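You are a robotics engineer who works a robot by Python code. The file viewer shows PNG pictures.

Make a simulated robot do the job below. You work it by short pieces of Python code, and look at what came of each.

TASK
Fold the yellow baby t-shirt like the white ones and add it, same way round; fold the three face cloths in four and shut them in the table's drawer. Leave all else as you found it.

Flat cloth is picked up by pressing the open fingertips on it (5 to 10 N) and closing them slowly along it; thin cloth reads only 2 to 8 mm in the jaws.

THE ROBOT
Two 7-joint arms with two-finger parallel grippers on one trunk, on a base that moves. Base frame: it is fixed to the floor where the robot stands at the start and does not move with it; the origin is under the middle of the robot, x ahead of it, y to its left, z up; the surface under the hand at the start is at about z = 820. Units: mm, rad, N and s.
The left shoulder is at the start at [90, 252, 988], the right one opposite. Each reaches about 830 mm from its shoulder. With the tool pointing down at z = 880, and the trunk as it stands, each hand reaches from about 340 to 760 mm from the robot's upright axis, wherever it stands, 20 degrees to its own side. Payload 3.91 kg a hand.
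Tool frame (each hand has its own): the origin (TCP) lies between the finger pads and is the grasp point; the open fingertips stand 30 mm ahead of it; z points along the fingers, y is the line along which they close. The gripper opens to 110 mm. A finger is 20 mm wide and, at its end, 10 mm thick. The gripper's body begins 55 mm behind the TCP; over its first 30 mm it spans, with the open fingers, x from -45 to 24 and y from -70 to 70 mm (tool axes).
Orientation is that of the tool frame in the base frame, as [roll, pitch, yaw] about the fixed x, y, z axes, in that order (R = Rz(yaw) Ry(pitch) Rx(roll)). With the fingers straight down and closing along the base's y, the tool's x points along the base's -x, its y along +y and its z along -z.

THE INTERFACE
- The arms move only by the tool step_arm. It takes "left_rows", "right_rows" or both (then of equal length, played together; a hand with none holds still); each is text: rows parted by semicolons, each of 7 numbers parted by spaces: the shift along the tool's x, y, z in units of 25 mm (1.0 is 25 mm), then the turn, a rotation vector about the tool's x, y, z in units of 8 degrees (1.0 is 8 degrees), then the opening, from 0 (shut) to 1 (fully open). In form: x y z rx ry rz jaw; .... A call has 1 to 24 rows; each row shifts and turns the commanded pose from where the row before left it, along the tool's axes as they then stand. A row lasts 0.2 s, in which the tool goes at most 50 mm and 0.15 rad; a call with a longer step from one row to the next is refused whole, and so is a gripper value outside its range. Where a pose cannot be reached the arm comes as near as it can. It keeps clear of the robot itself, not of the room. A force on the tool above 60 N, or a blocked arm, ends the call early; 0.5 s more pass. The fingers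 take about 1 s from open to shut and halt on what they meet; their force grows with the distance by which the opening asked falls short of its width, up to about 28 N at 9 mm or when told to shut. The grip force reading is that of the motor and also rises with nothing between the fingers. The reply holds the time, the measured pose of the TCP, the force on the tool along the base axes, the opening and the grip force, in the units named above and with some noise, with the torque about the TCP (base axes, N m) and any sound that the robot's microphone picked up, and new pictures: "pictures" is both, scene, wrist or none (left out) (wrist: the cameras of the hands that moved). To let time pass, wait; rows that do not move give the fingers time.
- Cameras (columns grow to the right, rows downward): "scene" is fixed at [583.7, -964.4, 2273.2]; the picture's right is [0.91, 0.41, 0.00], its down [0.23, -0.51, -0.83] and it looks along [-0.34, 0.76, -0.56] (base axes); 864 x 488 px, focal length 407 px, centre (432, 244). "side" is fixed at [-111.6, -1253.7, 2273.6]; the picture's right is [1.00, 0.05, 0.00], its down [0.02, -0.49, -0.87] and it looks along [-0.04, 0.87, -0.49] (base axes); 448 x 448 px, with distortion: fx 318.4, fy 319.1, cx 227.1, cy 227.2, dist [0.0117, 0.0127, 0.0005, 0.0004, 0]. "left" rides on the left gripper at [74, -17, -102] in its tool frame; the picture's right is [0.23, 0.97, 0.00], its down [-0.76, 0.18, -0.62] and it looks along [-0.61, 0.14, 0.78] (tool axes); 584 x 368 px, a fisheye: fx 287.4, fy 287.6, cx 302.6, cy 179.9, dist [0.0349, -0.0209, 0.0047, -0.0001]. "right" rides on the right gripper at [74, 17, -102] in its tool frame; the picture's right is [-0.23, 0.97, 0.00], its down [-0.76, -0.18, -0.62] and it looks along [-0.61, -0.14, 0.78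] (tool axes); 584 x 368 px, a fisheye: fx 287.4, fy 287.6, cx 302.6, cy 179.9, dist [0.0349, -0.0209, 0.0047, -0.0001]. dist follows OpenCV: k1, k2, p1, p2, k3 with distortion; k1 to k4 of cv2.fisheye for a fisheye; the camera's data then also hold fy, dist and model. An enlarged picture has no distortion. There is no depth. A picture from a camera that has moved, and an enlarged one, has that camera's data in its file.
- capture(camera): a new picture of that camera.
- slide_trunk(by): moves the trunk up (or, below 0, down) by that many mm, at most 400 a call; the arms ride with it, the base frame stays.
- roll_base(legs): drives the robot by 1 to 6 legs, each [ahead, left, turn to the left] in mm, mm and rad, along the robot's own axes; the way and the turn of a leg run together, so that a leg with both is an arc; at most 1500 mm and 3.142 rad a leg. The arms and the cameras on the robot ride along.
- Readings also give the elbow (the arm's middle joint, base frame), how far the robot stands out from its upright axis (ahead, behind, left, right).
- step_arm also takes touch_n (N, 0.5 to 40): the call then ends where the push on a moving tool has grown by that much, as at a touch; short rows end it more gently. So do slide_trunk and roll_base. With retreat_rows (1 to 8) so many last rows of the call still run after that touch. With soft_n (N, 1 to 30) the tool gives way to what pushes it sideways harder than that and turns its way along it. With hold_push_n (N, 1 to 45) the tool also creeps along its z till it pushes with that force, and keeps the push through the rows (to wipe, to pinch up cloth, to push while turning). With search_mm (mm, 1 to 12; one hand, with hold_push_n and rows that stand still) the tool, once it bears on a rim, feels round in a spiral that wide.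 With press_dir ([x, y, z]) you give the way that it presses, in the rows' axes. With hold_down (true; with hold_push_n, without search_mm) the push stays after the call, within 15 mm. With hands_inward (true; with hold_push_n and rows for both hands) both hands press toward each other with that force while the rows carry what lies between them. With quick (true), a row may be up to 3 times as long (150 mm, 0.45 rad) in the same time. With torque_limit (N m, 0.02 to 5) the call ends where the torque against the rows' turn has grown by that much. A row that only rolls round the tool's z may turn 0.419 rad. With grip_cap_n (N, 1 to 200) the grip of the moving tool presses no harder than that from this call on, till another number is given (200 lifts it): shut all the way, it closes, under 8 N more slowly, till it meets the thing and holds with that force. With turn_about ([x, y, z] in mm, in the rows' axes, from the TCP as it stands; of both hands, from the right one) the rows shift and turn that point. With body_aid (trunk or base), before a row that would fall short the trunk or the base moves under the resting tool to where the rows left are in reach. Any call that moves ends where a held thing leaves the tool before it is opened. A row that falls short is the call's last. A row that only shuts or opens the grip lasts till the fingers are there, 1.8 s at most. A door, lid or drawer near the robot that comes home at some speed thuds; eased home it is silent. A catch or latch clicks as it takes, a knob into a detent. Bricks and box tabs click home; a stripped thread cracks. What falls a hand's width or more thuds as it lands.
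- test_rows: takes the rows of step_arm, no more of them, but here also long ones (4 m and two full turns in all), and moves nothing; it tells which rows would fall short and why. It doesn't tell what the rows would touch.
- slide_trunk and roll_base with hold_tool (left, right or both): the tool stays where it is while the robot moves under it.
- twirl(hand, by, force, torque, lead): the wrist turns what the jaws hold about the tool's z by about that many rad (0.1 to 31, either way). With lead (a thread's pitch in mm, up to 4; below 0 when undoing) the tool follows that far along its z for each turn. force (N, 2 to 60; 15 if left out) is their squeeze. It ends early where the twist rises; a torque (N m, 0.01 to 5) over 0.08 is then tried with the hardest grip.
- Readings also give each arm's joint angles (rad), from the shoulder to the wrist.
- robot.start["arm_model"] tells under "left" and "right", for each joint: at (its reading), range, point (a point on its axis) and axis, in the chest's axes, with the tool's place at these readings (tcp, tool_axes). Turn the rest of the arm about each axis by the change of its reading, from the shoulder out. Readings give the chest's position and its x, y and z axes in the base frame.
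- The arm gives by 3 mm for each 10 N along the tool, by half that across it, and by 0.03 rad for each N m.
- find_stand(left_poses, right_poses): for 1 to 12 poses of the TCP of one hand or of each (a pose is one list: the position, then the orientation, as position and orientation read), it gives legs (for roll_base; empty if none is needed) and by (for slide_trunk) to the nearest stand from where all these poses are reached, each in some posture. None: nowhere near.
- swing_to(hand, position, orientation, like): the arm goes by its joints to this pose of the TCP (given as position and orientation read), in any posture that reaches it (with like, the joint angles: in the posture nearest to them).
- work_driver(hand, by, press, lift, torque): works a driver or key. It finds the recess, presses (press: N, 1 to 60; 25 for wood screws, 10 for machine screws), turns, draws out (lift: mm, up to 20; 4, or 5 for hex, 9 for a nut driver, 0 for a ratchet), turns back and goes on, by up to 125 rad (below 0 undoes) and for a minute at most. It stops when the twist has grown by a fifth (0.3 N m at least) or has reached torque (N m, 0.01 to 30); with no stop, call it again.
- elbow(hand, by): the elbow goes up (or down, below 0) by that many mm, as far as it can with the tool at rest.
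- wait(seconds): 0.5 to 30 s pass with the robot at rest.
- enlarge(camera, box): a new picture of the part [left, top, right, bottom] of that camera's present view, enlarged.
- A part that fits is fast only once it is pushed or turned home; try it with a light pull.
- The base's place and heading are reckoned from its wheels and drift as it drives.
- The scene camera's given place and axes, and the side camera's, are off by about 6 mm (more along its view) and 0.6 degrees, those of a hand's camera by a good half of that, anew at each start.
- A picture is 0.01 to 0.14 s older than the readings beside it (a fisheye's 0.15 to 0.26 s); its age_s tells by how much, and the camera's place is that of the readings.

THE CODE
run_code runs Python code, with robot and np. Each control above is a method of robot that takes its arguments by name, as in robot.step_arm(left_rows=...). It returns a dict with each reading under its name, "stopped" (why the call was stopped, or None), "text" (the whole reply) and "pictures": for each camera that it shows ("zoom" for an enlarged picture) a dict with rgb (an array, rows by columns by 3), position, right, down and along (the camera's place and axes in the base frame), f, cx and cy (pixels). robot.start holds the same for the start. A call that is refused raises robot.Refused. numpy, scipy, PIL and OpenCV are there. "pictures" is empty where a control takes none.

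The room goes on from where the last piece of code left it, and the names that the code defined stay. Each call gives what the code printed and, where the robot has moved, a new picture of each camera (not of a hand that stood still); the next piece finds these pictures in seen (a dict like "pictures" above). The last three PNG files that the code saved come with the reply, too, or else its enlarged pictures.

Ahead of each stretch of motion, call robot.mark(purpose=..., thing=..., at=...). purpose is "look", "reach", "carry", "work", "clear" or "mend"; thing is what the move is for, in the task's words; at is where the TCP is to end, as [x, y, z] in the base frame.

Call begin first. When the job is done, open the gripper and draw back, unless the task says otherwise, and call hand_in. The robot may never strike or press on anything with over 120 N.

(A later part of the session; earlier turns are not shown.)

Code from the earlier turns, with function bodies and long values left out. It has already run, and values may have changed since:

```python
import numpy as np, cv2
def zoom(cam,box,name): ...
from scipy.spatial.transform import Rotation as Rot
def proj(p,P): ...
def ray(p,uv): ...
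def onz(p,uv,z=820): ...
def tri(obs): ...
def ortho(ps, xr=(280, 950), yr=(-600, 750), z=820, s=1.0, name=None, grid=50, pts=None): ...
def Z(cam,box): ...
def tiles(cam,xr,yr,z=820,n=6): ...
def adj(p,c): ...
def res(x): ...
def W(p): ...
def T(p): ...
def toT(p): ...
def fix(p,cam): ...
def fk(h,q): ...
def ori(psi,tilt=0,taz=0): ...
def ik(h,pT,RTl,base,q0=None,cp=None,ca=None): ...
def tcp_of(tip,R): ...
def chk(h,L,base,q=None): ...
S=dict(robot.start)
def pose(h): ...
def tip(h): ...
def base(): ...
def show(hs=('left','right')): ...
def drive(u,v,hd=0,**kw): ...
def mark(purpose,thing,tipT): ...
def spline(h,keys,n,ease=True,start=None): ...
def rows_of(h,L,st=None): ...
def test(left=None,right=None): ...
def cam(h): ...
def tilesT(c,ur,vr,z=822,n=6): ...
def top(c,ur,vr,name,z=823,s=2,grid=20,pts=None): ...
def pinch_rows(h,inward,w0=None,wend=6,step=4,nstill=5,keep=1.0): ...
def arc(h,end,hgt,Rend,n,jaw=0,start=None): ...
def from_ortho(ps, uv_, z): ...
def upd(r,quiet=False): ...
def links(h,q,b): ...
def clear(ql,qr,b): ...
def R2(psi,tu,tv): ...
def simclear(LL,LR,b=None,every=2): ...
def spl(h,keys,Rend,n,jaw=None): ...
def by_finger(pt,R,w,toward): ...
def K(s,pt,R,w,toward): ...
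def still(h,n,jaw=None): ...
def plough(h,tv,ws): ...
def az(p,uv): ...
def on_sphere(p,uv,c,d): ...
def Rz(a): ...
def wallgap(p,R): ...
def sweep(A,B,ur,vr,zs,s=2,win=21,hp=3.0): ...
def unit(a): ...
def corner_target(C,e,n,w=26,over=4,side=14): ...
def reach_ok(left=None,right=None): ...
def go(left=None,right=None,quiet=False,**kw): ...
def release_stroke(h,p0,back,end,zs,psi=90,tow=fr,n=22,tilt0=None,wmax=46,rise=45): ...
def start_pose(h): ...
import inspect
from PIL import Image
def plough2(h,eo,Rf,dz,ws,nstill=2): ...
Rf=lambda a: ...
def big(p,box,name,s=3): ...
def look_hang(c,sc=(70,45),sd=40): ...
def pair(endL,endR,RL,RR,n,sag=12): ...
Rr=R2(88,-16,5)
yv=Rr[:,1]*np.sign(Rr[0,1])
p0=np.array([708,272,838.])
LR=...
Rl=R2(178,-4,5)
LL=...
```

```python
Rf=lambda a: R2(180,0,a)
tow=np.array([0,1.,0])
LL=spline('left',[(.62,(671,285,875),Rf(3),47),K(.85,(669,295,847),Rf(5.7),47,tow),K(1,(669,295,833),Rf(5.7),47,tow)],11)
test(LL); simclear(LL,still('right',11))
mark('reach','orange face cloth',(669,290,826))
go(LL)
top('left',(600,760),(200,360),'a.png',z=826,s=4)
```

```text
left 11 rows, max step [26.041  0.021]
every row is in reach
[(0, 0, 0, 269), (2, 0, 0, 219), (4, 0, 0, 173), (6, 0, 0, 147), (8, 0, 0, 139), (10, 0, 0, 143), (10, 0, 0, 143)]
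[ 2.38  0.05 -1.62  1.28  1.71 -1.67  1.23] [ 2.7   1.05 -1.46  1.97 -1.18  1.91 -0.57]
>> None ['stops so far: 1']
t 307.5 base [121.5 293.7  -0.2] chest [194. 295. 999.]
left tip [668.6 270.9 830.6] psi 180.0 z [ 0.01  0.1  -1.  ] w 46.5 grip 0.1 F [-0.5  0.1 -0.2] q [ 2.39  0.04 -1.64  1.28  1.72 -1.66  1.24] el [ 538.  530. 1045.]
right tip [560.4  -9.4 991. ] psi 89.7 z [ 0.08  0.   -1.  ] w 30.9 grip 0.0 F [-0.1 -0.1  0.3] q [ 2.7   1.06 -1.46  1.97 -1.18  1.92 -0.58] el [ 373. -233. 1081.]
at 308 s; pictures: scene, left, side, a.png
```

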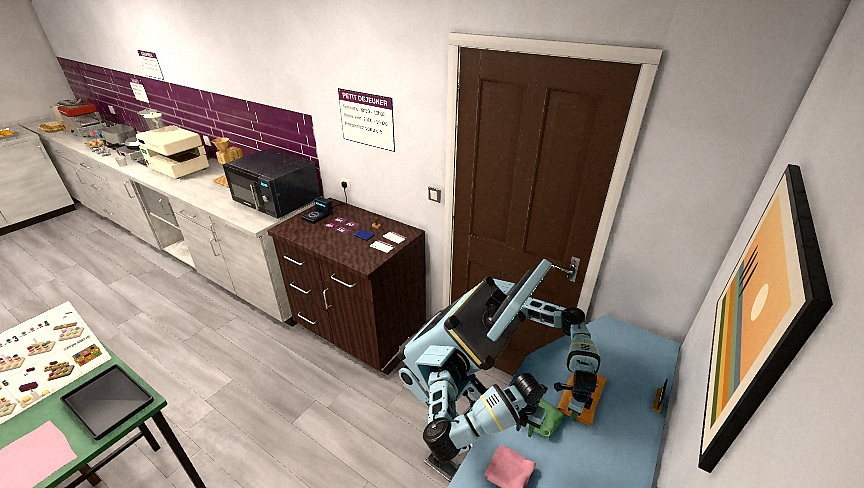

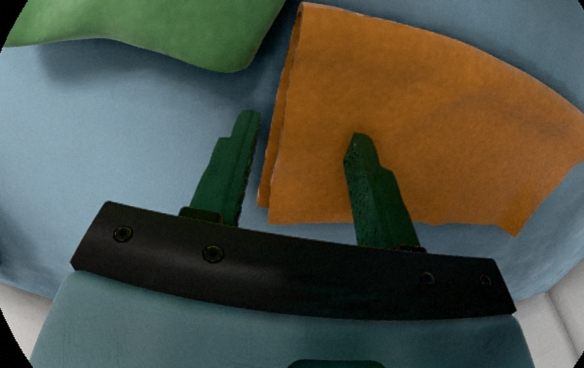

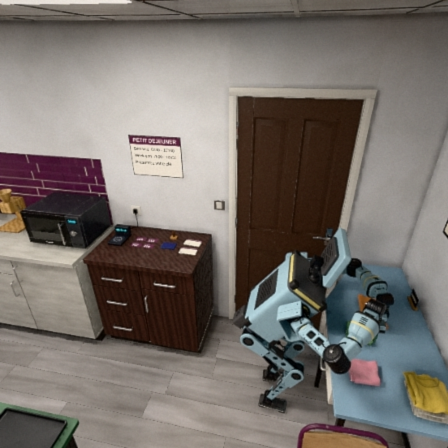

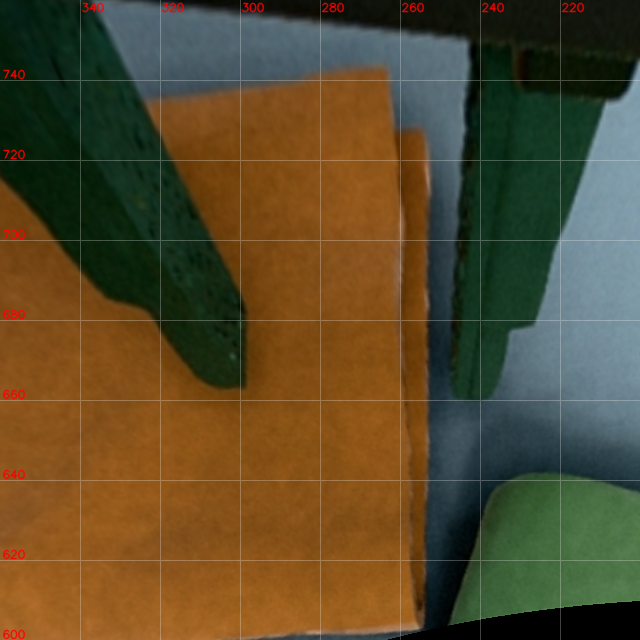

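```python
r=go(plough2('left',(0,-1,0),Rf,5.5,[43,39,35,31,27,23,19,15],nstill=3),hold_push_n=8)
zoom('left',[170,10,430,230],'a.png')
```

```text
>> None ['stops so far: 1']
t 310.7 base [121.5 293.7  -0.2] chest [193. 295. 999.]
left tip [669.3 287.7 824.1] psi 180.0 z [ 0.01  0.24 -0.97] w 8.6 grip 22.6 F [-0.4 -0.5  8.5] q [ 2.39 -0.   -1.69  1.24  1.7  -1.75  1.23] el [ 538.  516. 1046.]
right tip [559.7  -9.9 991. ] psi 89.7 z [ 0.08  0.   -1.  ] w 30.9 grip 0.0 F [-0.   0.1  0.2] q [ 2.7   1.06 -1.46  1.97 -1.18  1.92 -0.58] el [ 373. -233. 1080.]
a.png 1.85 times; it has an f, cx and cy of its own (584, 584, 3)
at 311 s; pictures: scene, left, side, a.png
```

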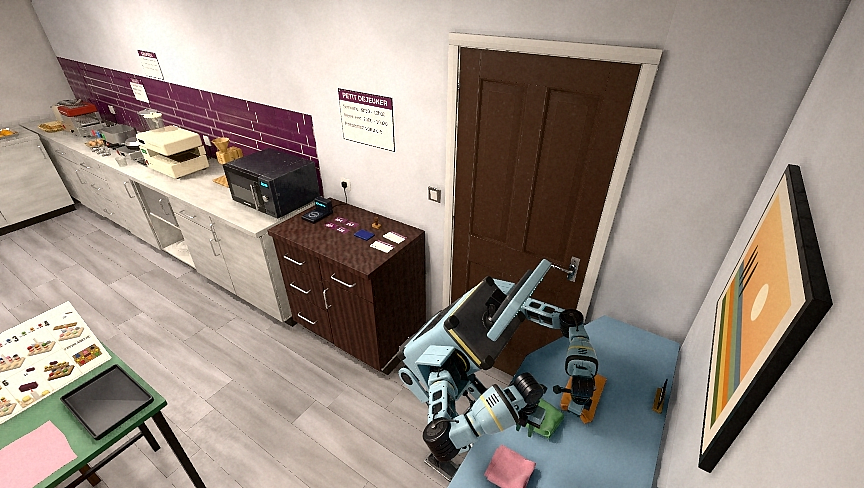

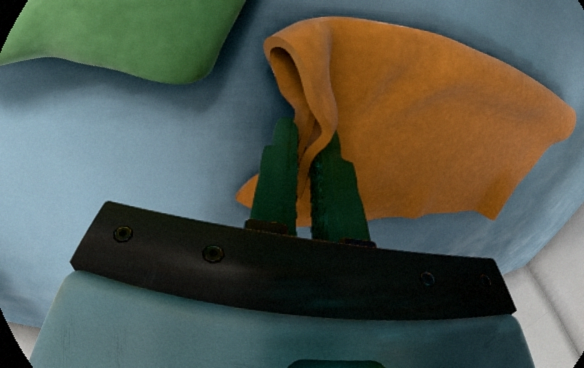

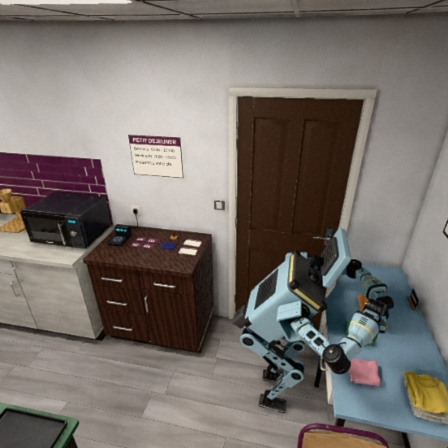

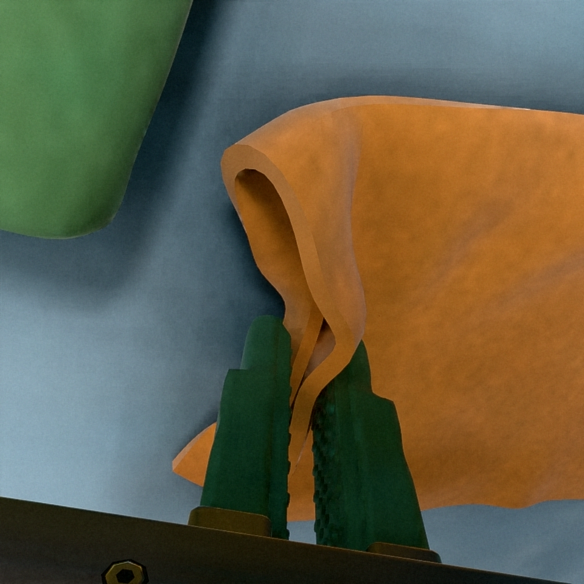

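```python
El=np.array([667,524,0.])
L2=arc('left',El+[0,-44,849],58,R2(180,0,-22),16)
test(L2)
q=np.array(S['left_joint angles'])
for P,Rr_,_ in L2[::5]+[(np.array([667,552,885.]),R2(180,0,0),0)]:
    q,er,el=ik('left',tcp_of(P,Rr_),Rr_,base(),q); print(np.round(P),np.round(el),round(er))
mark('work','orange face cloth',El+[0,-44,849])
go(L2)
top('left',(560,780),(340,580),'a.png',z=832,s=3)
top('scene',(560,780),(340,580),'b.png',z=832,s=3)
```

```text
left 16 rows, max step [23.181  0.068]
every row is in reach
[669. 291. 828.] [ 538.  520. 1048.] 0
[669. 344. 881.] [ 530.  605. 1066.] 0
[667. 441. 888.] [ 482.  735. 1033.] 0
[667. 480. 849.] [ 451.  777. 1001.] 0
[667. 552. 885.] [ 454.  767. 1042.] 0
>> None ['stops so far: 1']
t 314.5 base [121.5 293.7  -0.2] chest [194. 295. 999.]
left tip [666.9 479.9 849.1] psi 180.0 z [-0.   -0.37 -0.93] w 6.8 grip 17.9 F [-0.6  0.2 -0.3] q [ 2.23  0.85 -1.41  1.72  1.86 -1.45  0.89] el [453. 778. 998.]
right tip [560.1  -9.8 990.9] psi 89.7 z [ 0.08  0.   -1.  ] w 30.9 grip 0.0 F [-0.3 -0.2  0. ] q [ 2.71  1.06 -1.46  1.97 -1.18  1.92 -0.58] el [ 373. -233. 1080.]
at 314 s; pictures: scene, left, side, a.png, b.png
```

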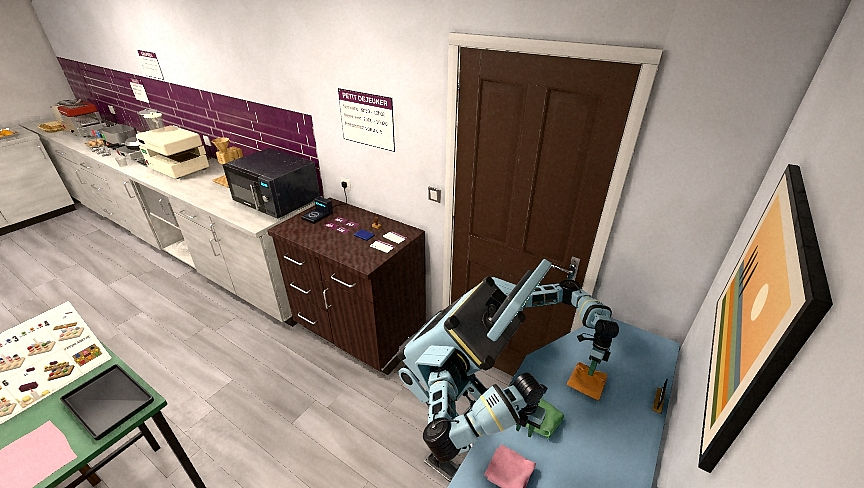

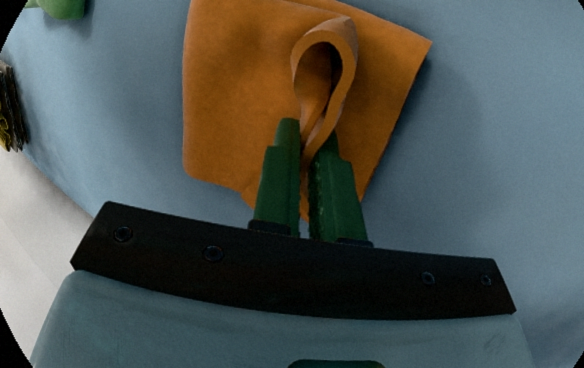

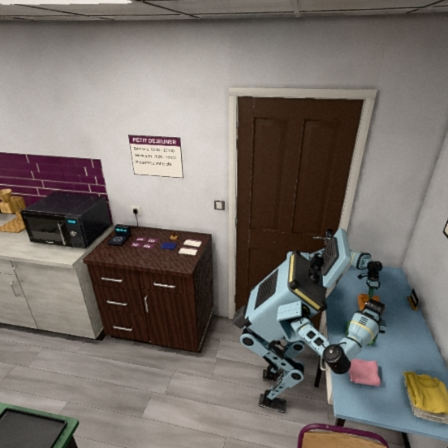

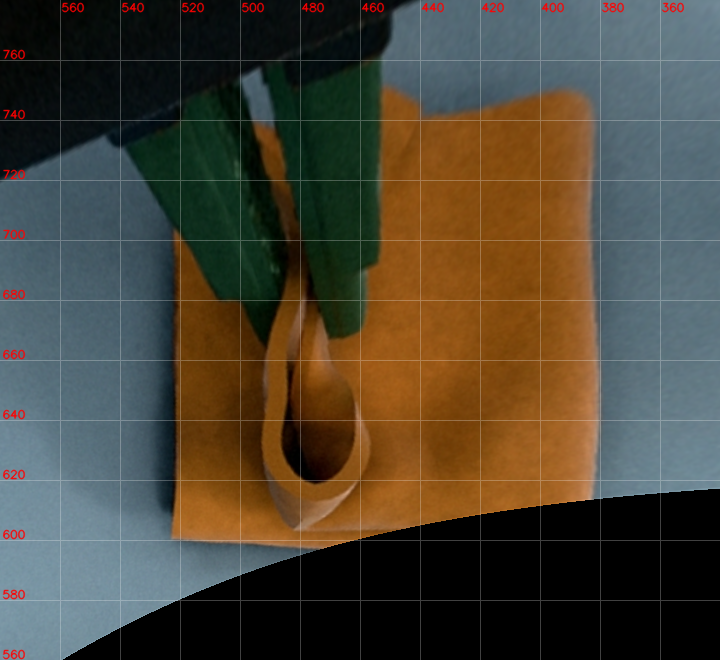

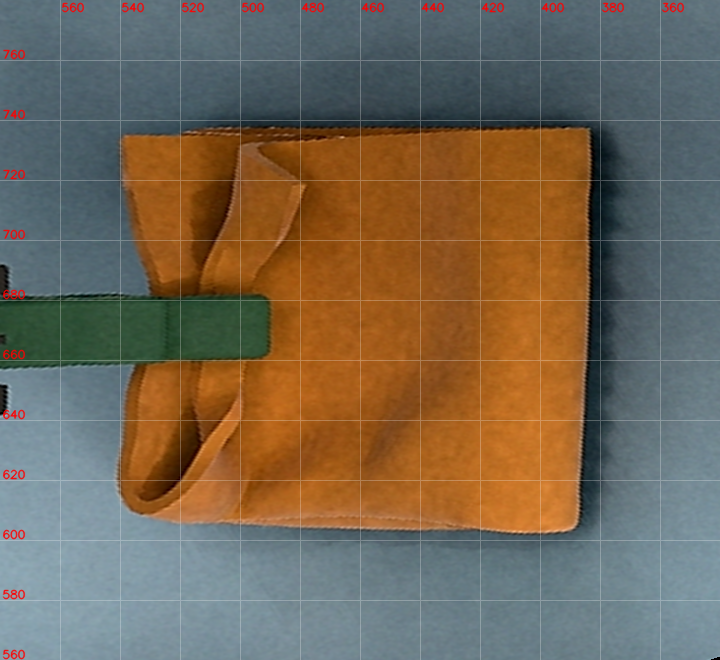

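```python
L3=release_stroke('left',El+[0,-41,846],(El+[0,-72,0])[:2],(El+[0,4,0])[:2],842.5,psi=180,tow=(0,-1,0),n=20,tilt0=R2(180,0,-14),wmax=44,rise=50)
test(L3)
mark('work','orange face cloth',L3[-1][0])
go(L3)
top('left',(560,780),(360,600),'a.png',z=832,s=3)
top('scene',(560,780),(360,600),'b.png',z=832,s=3)
```

```text
left 20 rows, max step [16.54   0.094]
every row is in reach
>> None ['stops so far: 1']
t 318.9 base [121.4 293.7  -0.2] chest [194. 295. 998.]
left tip [667.2 546.8 893. ] psi 180.0 z [-0.01  0.   -1.  ] w 38.1 grip 0.2 F [-0.4  0.5 -0.1] q [ 2.43  0.79 -1.5   1.67  1.76 -1.78  0.9 ] el [ 460.  763. 1044.]
right tip [560.2  -9.8 990.8] psi 89.7 z [ 0.08  0.   -1.  ] w 30.9 grip 0.0 F [-0.2 -0.1  0. ] q [ 2.71  1.06 -1.46  1.97 -1.18  1.92 -0.58] el [ 373. -233. 1080.]
at 319 s; pictures: scene, left, side, a.png, b.png
```

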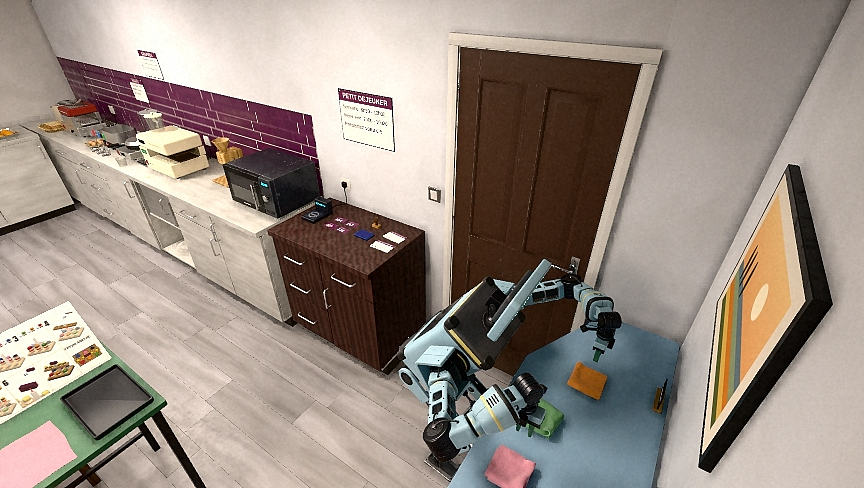

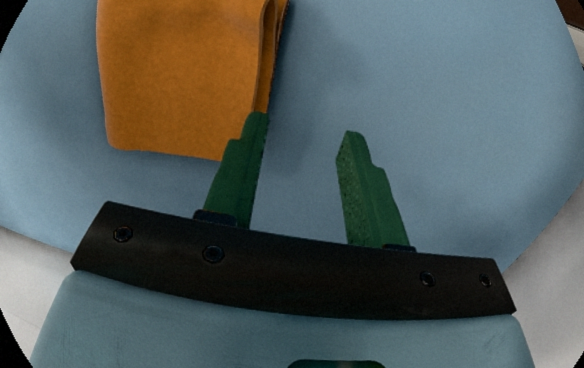

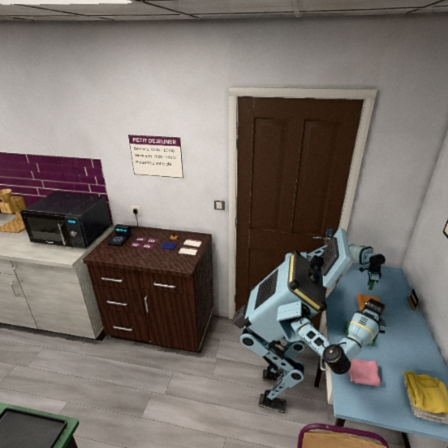

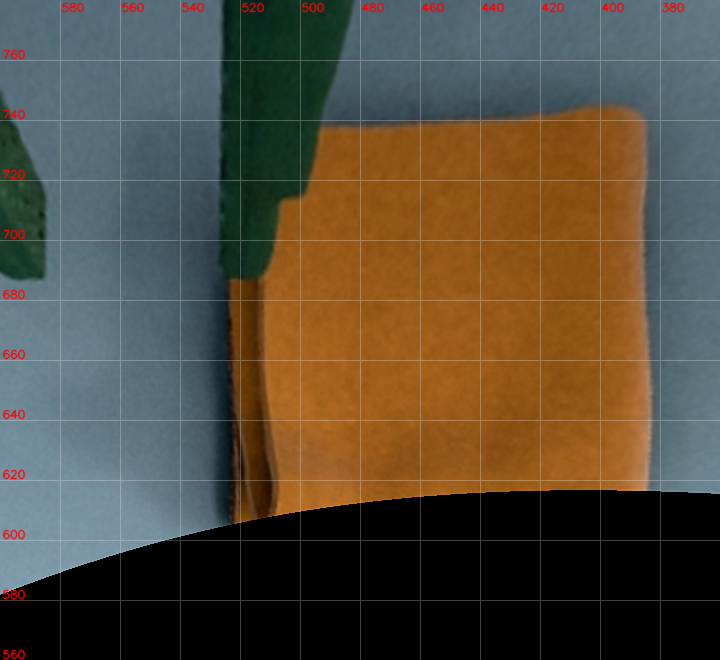

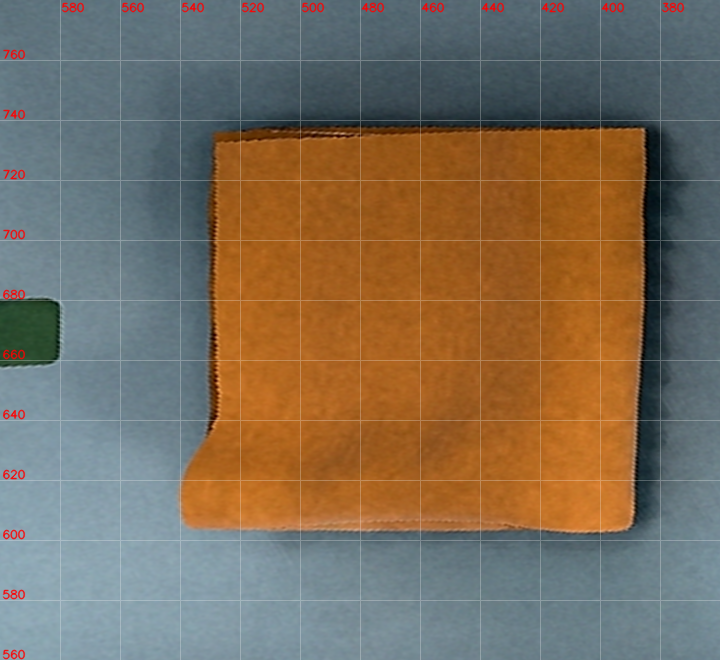

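```python
ps=fix(robot.capture(camera='side')['pictures']['side'],'side'); uv=np.ravel(proj(ps,np.array([380,45,745.]))); print(uv)
db=fix(zoom('side',[int(uv[0]-40),int(uv[1]-40),int(uv[0]+40),int(uv[1]+40)],'b.png'),'side')
ps=fix(robot.capture(camera='scene')['pictures']['scene'],'scene'); uv=np.ravel(proj(ps,np.array([380,45,745.]))); print(uv)
da=fix(zoom('scene',[int(uv[0]-70),int(uv[1]-45),int(uv[0]+70),min(488,int(uv[1]+45))],'a.png'),'scene')
print(robot.start.keys()); print({k:v for k,v in S.items() if 'stand' in k or 'out' in k or 'chest' in k})
for k,p in robot.start['pictures'].items(): print(k,p['rgb'].shape)
Image.fromarray(np.vstack([robot.start['pictures']['left']['rgb'],robot.start['pictures']['right']['rgb']])).resize((876,1104)).save('c.png')
```

```text
[324.08994318 357.85905913]
b.png 5.63 times; it has an f, cx and cy of its own (448, 448, 3)
[480.1155782  432.52138404]
a.png 5.42 times; it has an f, cx and cy of its own (488, 864, 3)
dict_keys(['stopped', 'text', 't', 'left_position', 'left_orientation', 'left_force', 'left_wrist_torque', 'left_width', 'left_grasp_force', 'left_joint angles', 'left_elbow', 'right_position', 'right_orientation', 'right_force', 'right_wrist_torque', 'right_width', 'right_grasp_force', 'right_joint angles', 'right_elbow', 'trunk travel left (down, up)', 'robot x, y, heading', 'stands out', 'chest position', 'chest axes', 'pictures', 'arm_model'])
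{'stands out': [600.0, 320.0, 540.0, 600.0], 'chest position': [239.8, 259.6, 998.5], 'chest axes': [[0.7933, -0.1324, -0.5943], [0.1646, 0.9864, 0.0], [0.5862, -0.0978, 0.8043]], "left joints allow a turn about the tool's z of": [3.84, -2.094], "right joints allow a turn about the tool's z of": [3.491, -2.443], 'right hand out of reach, approached as far as the arm can': 'row 14 (row 14: joint 4 at its end (1 is at the shoulder); short by 11.0 mm and 0.035 rad)'}
scene (488, 864, 3)
right (368, 584, 3)
left (368, 584, 3)
side (448, 448, 3)
at 319 s; pictures: b.png, a.png, c.png
```

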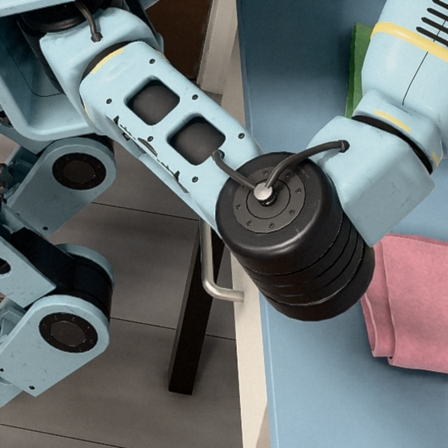

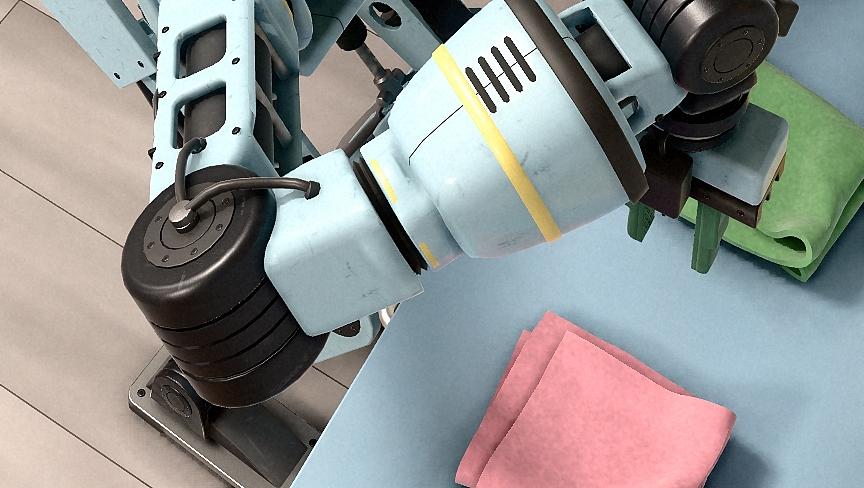

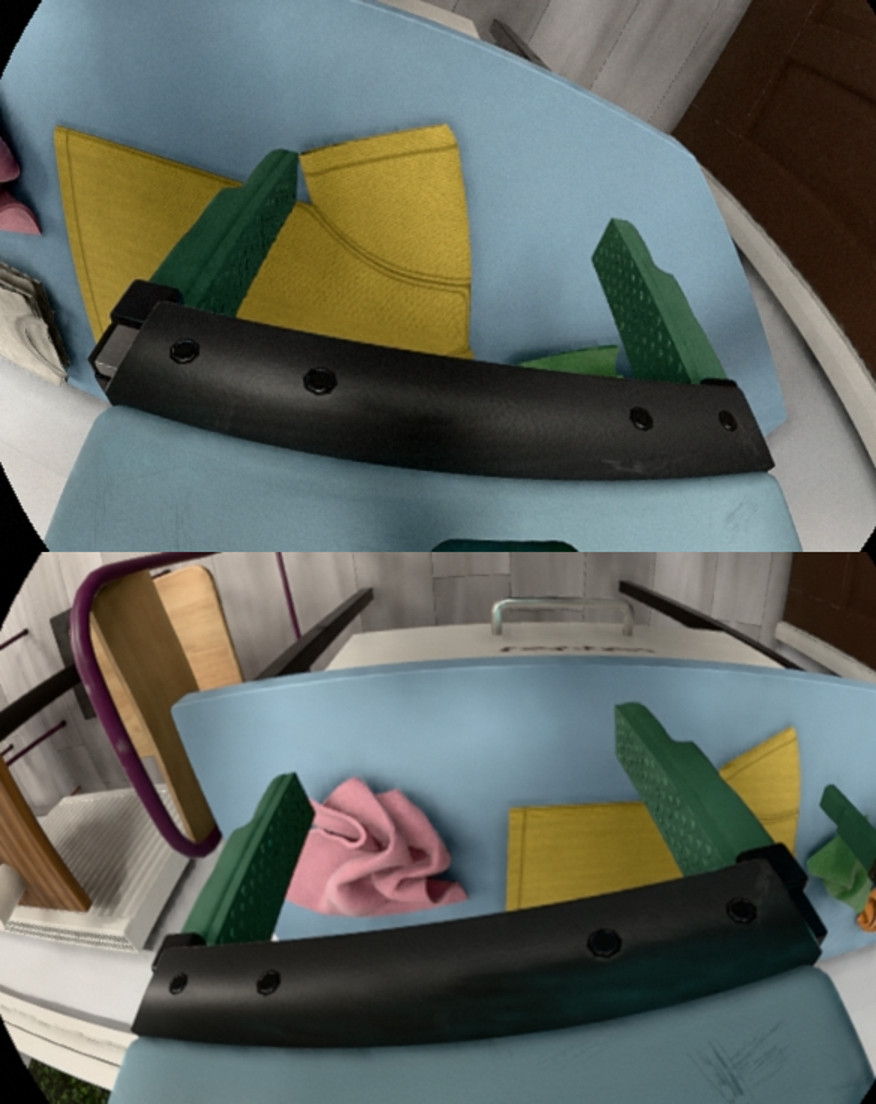

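```python
pr0=toT(robot.start['pictures']['right']); print(np.round(pr0['position']))
Image.fromarray(robot.start['pictures']['right']['rgb']).crop((210,10,540,100)).resize((1320,360),Image.BICUBIC).save('a.png')
print('post',tri([(pr0,(331.3,54.5)),(db,(243,296))]))
print('corner',tri([(pr0,(331.8,35.5)),(db,(209,288))]))
print('corner',tri([(pr0,(331.8,35.5)),(db,(209,288)),(da,(386,322))]))
def onu(p,uv,u):
    D=ray(p,uv); return p['position']+D*(u-p['position'][0])/D[0]
for n,uv in [('post r',(331.3,54.5)),('post l',(418,54.7)),('bot r',(238,53.3)),('bot l',(481.3,52))]: print(n,np.round(onu(pr0,uv,400)),np.round(onu(pr0,uv,405)))
print(S['trunk travel left (down, up)'],S['stands out'])
```

```text
[ 285.  -41. 1156.]
post (array([400.1774406 ,  -3.33869849, 710.78930287]), [0.05987105718643327, 0.059871057186256585])
corner (array([368.45912545,  -1.71755857, 712.00560245]), [1.1925224447758997, 1.1925224447758793])
corner (array([369.41438483,  -1.73372984, 708.30979581]), [1.0154782090105514, 2.7801807772089804, 2.727046835914014])
post r [400.  -3. 712.] [405.  -2. 692.]
post l [400. 136. 715.] [405. 144. 696.]
bot r [ 400. -163.  646.] [ 405. -168.  624.]
bot l [400. 292. 661.] [405. 306. 639.]
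[-246.0, 268.0] [600.0, 320.0, 540.0, 600.0]
at 319 s; pictures: a.png
```

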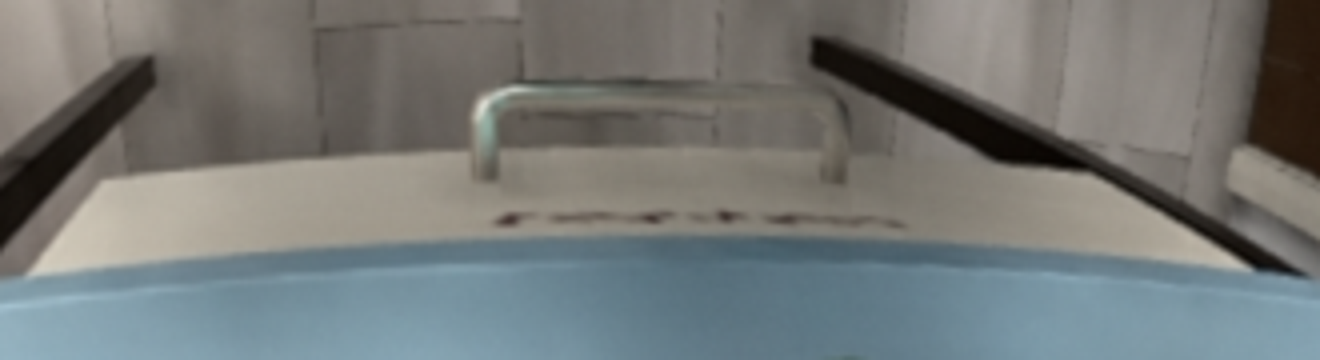

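```python
Rf=lambda a: R2(180,0,-a)
tow=np.array([0,-1.,0])
LL=spline('left',[K(.6,(670,481,862),Rf(8),52,tow),K(1,(670,479,839),Rf(10),52,tow)],6)
test(LL)
mark('reach','orange face cloth',(670,490,828))
go(LL)
top('left',(590,750),(420,580),'a.png',z=826,s=4)
```

```text
left 6 rows, max step [16.991  0.048]
every row is in reach
>> None ['stops so far: 1']
t 320.6 base [121.5 293.7  -0.2] chest [194. 295. 999.]
left tip [670.1 504.5 835.2] psi 180.0 z [-0.   -0.17 -0.99] w 52.3 grip 0.2 F [-0.3  0.1 -0.2] q [ 2.29  0.8  -1.49  1.72  1.75 -1.56  0.93] el [ 462.  766. 1011.]
right tip [560.1  -9.9 990.8] psi 89.7 z [ 0.08  0.   -1.  ] w 30.9 grip 0.1 F [-0.2 -0.   0. ] q [ 2.71  1.06 -1.46  1.97 -1.18  1.92 -0.58] el [ 373. -233. 1080.]
at 321 s; pictures: scene, left, side, a.png
```

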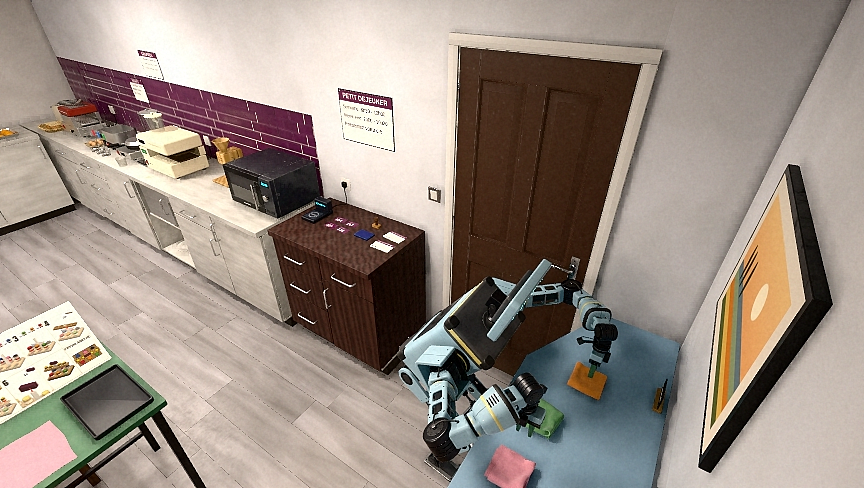

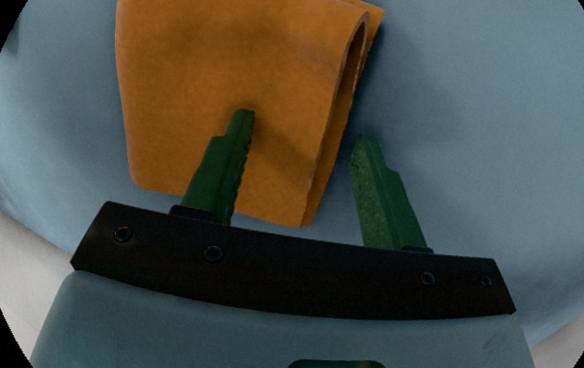

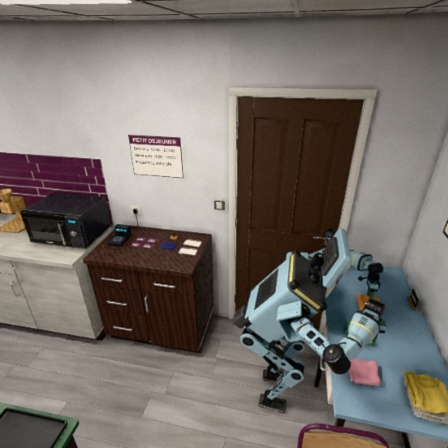

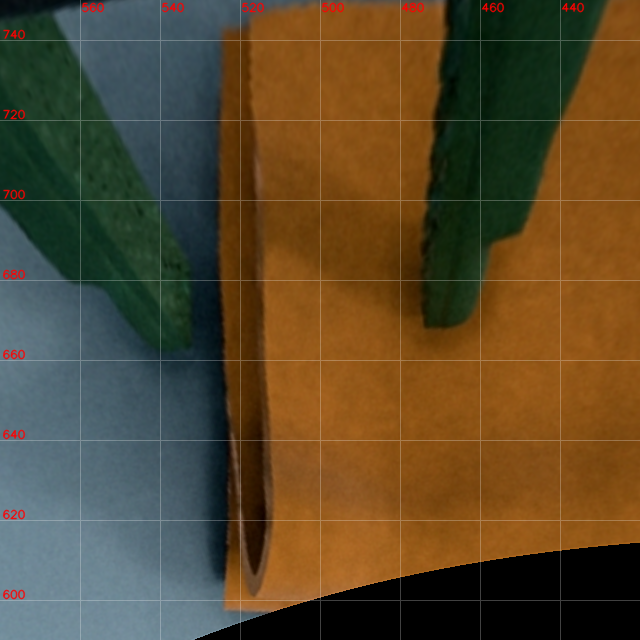

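```python
Lp=plough2('left',(0,1,0),Rf,10.5,[48,44,40,36,32,28,24,21],nstill=4)
test(Lp)
r=go(Lp,hold_push_n=8)
zoom('left',[150,10,430,250],'a.png')
```

```text
left 14 rows, max step [1.616 0.038]
every row is in reach
>> None ['stops so far: 1']
t 323.9 base [121.4 293.7  -0.2] chest [193. 295. 999.]
left tip [671.2 486.6 831.7] psi -179.9 z [ 0.01 -0.37 -0.93] w 13.3 grip 26.2 F [-0.3 -1.2  9.2] q [ 2.2   0.86 -1.42  1.73  1.83 -1.42  0.87] el [450. 780. 990.]
right tip [559.6 -10.3 990.9] psi 89.7 z [ 0.08  0.   -1.  ] w 30.9 grip 0.0 F [-0.1  0.1  0. ] q [ 2.7   1.06 -1.46  1.97 -1.18  1.92 -0.58] el [ 373. -233. 1080.]
a.png 1.69 times; it has an f, cx and cy of its own (584, 584, 3)
at 324 s; pictures: scene, left, side, a.png
```

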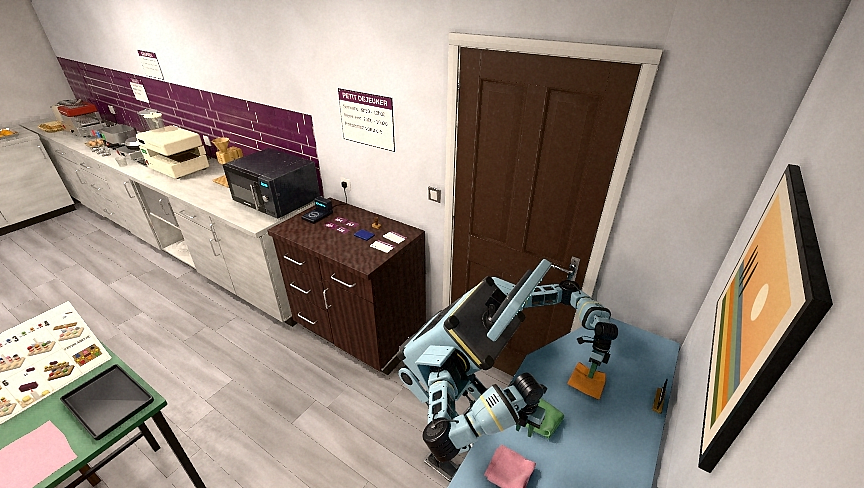

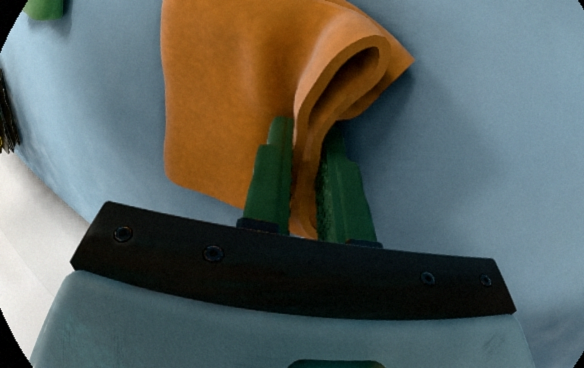

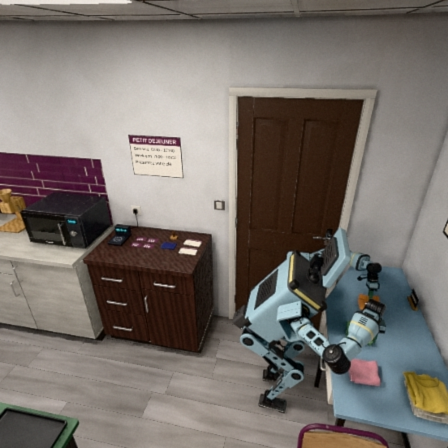

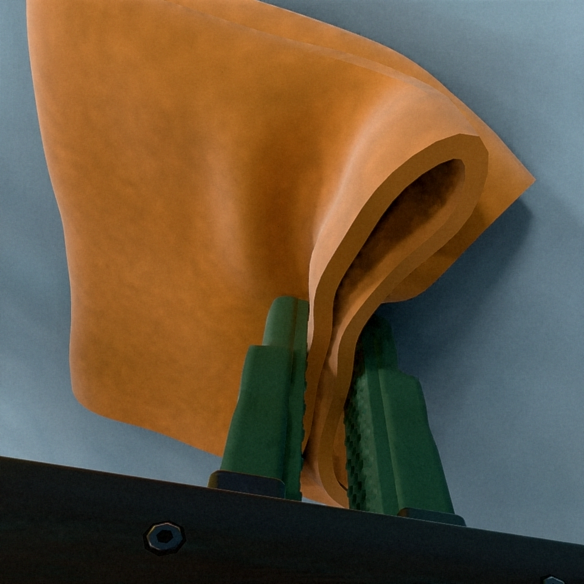

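```python
mark('carry','orange face cloth',(640,450,985))
go(spline('left',[(1,(669,478,885),R2(180,0,-20),0)],5))
zoom('left',[130,0,450,250],'a.png')
ps=fix(robot.capture(camera='scene')['pictures']['scene'],'scene'); uv=np.ravel(proj(ps,np.array([670,470,860.])))
zoom('scene',[int(uv[0]-40),int(uv[1]-24),int(uv[0]+40),int(uv[1]+24)],'b.png')
```

```text
>> None ['stops so far: 1']
t 325.5 base [121.5 293.7  -0.2] chest [194. 295. 999.]
left tip [668.1 479.6 882.7] psi -180.0 z [-0.01 -0.34 -0.94] w 12.7 grip 25.6 F [-0.5  0.3 -0.4] q [ 2.28  0.81 -1.37  1.68  1.88 -1.55  0.92] el [ 461.  767. 1013.]
right tip [560.2  -9.8 990.9] psi 89.7 z [ 0.08  0.   -1.  ] w 30.9 grip 0.1 F [-0.4 -0.2 -0.1] q [ 2.71  1.06 -1.46  1.97 -1.18  1.92 -0.58] el [ 373. -233. 1080.]
a.png 1.41 times; it has an f, cx and cy of its own (584, 584, 3)
b.png 10.17 times; it has an f, cx and cy of its own (488, 864, 3)
at 326 s; pictures: scene, left, side, a.png, b.png
```

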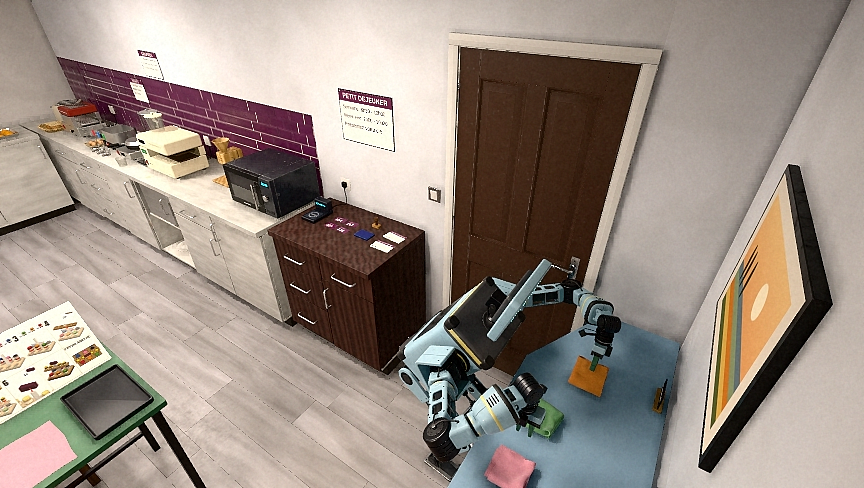

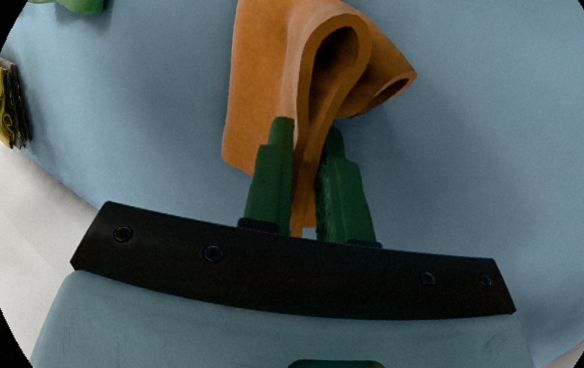

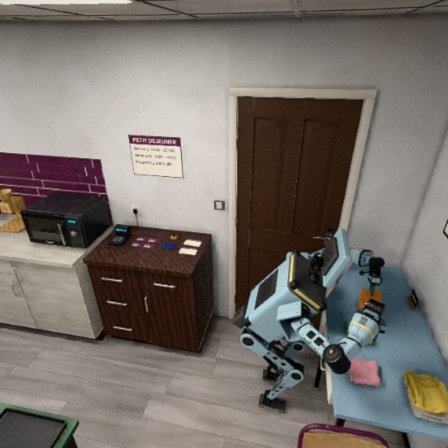

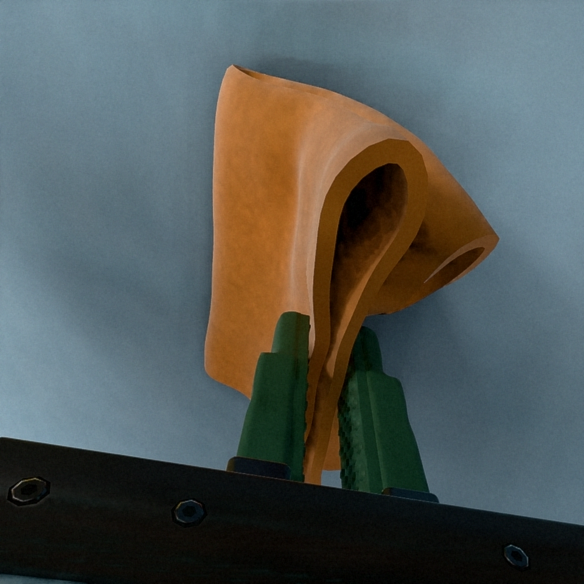

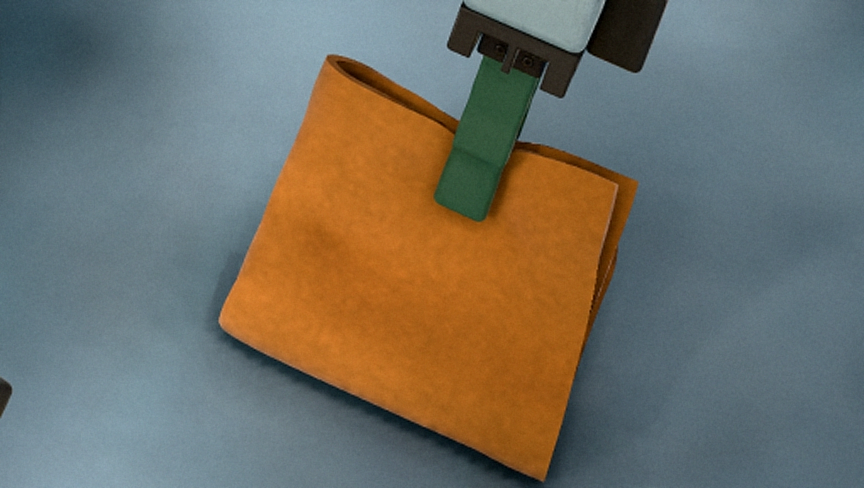

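```python
def RH(pitch,beta,psi=90):
    return Rot.from_rotvec([0,-np.radians(pitch),0]).as_matrix()@Rot.from_rotvec([np.radians(beta),0,0]).as_matrix()@ori(psi)
print(np.round(RH(70,30),2))
def chain(h,L,b,q=None,n=6):
    q=np.array(S[h+'_joint angles']) if q is None else q
    for P,R_ in L:
        q,er,el=ik(h,tcp_of(np.array(P,float),R_),R_,np.array(b,float),q); print('  ',np.round(P),'el',np.round(el),'err',round(er),np.round(q,2))
    return q
for b in [(-90,250,0),(-130,230,0)]:
  for pit,be in [(70,25),(85,20)]:
    print(b,pit,be)
    chain('right',[((330,0,900),RH(30,10)),((320,45,760),RH(55,20))]+[((u,70,707),RH(pit,be)) for u in (380,300,220,140,90)],b)
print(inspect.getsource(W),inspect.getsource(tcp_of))
```

```text
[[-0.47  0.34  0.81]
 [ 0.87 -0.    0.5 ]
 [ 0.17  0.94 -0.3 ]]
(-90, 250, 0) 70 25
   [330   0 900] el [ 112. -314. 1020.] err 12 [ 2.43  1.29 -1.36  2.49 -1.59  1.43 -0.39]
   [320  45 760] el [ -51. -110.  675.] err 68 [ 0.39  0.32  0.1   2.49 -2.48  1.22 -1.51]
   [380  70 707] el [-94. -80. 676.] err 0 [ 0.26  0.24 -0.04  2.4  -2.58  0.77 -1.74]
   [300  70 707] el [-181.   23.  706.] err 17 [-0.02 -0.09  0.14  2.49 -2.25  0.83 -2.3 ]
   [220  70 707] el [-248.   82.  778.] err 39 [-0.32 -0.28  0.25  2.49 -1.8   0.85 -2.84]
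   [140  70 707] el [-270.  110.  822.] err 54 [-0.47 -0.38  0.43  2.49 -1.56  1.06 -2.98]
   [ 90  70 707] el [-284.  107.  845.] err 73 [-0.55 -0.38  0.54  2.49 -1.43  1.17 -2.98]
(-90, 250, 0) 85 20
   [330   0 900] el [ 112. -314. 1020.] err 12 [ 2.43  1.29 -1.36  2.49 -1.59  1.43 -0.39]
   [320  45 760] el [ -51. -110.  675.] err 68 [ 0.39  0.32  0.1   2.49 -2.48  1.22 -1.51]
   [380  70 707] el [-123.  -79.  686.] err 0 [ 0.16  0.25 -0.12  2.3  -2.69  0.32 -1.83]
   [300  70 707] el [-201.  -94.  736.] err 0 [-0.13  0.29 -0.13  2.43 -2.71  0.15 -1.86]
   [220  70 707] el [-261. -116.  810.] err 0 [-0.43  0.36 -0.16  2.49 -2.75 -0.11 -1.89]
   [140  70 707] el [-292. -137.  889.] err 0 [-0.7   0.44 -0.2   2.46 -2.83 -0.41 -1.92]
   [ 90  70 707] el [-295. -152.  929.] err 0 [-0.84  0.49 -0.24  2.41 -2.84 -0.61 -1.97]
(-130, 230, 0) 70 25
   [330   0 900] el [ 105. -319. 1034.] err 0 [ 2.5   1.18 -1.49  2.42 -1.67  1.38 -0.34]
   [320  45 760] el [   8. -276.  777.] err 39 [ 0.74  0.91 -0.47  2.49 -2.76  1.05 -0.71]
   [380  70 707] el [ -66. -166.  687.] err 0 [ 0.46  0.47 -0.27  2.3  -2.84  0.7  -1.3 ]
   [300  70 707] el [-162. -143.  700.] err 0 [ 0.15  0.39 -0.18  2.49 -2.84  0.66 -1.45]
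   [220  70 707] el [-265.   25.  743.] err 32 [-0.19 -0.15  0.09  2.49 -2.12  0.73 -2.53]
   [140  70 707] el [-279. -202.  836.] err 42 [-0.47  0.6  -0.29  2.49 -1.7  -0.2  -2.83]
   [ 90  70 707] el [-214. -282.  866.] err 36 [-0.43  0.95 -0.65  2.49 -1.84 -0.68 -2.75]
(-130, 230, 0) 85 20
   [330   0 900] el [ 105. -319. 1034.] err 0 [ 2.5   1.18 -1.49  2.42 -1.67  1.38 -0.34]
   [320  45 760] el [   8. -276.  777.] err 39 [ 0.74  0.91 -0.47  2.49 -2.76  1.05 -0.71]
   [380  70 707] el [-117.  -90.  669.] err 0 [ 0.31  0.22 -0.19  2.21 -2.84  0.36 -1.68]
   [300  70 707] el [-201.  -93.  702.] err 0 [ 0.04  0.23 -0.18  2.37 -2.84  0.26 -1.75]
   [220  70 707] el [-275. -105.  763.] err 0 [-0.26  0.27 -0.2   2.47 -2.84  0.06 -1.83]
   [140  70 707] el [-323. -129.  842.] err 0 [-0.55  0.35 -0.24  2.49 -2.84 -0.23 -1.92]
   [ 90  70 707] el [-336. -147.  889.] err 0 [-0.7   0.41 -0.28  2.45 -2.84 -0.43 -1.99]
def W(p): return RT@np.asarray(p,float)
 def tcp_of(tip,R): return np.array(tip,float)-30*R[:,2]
at 326 s; pictures: none, as the robot has not moved
```

```python
ps=fix(robot.capture(camera='scene')['pictures']['scene'],'scene')
for n,uv in [('sideboard front right',(385,373)),('sideboard back right',(424,334)),('sideboard front left',(290,322)),('green table leg',(200,487)),('leg2',(158,453))]: print(n,np.round(onz(ps,uv,0)))
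print('green table corner',np.round(onz(ps,(167,400),750)))
for b in [(-330,200,0),(-370,200,0)]:
  for pit,be in [(50,0),(60,0)]:
    print(b,pit,be)
    chain('right',[((b[0]+500,-60,930),RH(20,0)),((300,50,780),RH(45,0))]+[((u,66,703),RH(pit,be)) for u in (378,280,180,130,80)],b)
```

```text
sideboard front right [-538.  508.    0.]
sideboard back right [-520.  955.    0.]
sideboard front left [-1465.   479.     0.]
green table leg [-887. -614.    0.]
leg2 [-1259.  -641.     0.]
green table corner [-805. -568.  750.]
(-330, 200, 0) 50 0
   [170 -60 930] el [ -55. -319. 1062.] err 0 [ 2.58  1.02 -1.51  2.11 -1.52  1.63 -0.47]
   [300  50 780] el [  36. -236.  976.] err 0 [ 2.18  0.67 -1.7   1.97 -2.44  1.3  -0.1 ]
   [378  66 703] el [  57. -189.  929.] err 0 [ 2.03  0.51 -1.75  1.61 -2.65  1.07 -0.08]
   [280  66 703] el [  37. -223.  922.] err 0 [ 2.    0.63 -1.78  1.99 -2.77  1.31  0.08]
   [180  66 703] el [  37. -228.  935.] err 0 [ 2.06  0.64 -1.96  2.31 -2.84  1.54  0.31]
   [130  66 703] el [  55. -204.  962.] err 0 [ 2.17  0.55 -2.15  2.45 -2.84  1.65  0.53]
   [ 80  66 703] el [  74. -158.  960.] err 20 [ 2.18  0.39 -2.25  2.49 -2.82  1.79  0.72]
(-330, 200, 0) 60 0
   [170 -60 930] el [ -55. -319. 1062.] err 0 [ 2.58  1.02 -1.51  2.11 -1.52  1.63 -0.47]
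   [300  50 780] el [  36. -236.  976.] err 0 [ 2.18  0.67 -1.7   1.97 -2.44  1.3  -0.1 ]
   [378  66 703] el [  74. -161.  989.] err 0 [ 2.26  0.41 -2.2   1.65 -2.84  1.02  0.43]
   [280  66 703] el [  77. -117. 1061.] err 0 [ 2.51  0.25 -2.55  2.02 -2.84  1.21  0.88]
   [180  66 703] el [  81. -104. 1053.] err 4 [ 2.48  0.21 -2.55  2.31 -2.84  1.53  1.  ]
   [130  66 703] el [  87.  -88. 1036.] err 3 [ 2.43  0.16 -2.55  2.44 -2.84  1.72  1.07]
   [ 80  66 703] el [  92.  -60. 1000.] err 12 [ 2.32  0.07 -2.55  2.49 -2.83  1.91  1.14]
(-370, 200, 0) 50 0
   [130 -60 930] el [ -95. -319. 1062.] err 0 [ 2.58  1.02 -1.51  2.11 -1.52  1.63 -0.47]
   [300  50 780] el [   5. -222.  977.] err 0 [ 2.18  0.62 -1.7   1.82 -2.4   1.21 -0.18]
   [378  66 703] el [  26. -167.  929.] err 0 [ 2.03  0.44 -1.74  1.42 -2.59  0.97 -0.16]
   [280  66 703] el [   4. -212.  925.] err 0 [ 2.01  0.59 -1.76  1.84 -2.72  1.21  0.02]
   [180  66 703] el [ -12. -234.  913.] err 0 [ 1.96  0.66 -1.8   2.19 -2.83  1.46  0.16]
   [130  66 703] el [   1. -224.  942.] err 0 [ 2.09  0.62 -2.    2.34 -2.84  1.56  0.36]
   [ 80  66 703] el [  18. -197.  965.] err 0 [ 2.19  0.53 -2.18  2.47 -2.84  1.68  0.58]
(-370, 200, 0) 60 0
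   [130 -60 930] el [ -95. -319. 1062.] err 0 [ 2.58  1.02 -1.51  2.11 -1.52  1.63 -0.47]
   [300  50 780] el [   5. -222.  977.] err 0 [ 2.18  0.62 -1.7   1.82 -2.4   1.21 -0.18]
   [378  66 703] el [  31. -163.  947.] err 0 [ 2.12  0.42 -1.98  1.47 -2.84  0.95  0.2 ]
   [280  66 703] el [  37. -136. 1041.] err 0 [ 2.44  0.31 -2.45  1.88 -2.84  1.12  0.74]
   [180  66 703] el [  39. -112. 1060.] err 3 [ 2.5   0.23 -2.55  2.2  -2.84  1.4   0.94]
   [130  66 703] el [  42. -101. 1051.] err 4 [ 2.47  0.2  -2.55  2.34 -2.84  1.57  1.01]
   [ 80  66 703] el [  48.  -84. 1031.] err 3 [ 2.41  0.15 -2.55  2.46 -2.84  1.76  1.08]
at 326 s; pictures: none, as the robot has not moved
```

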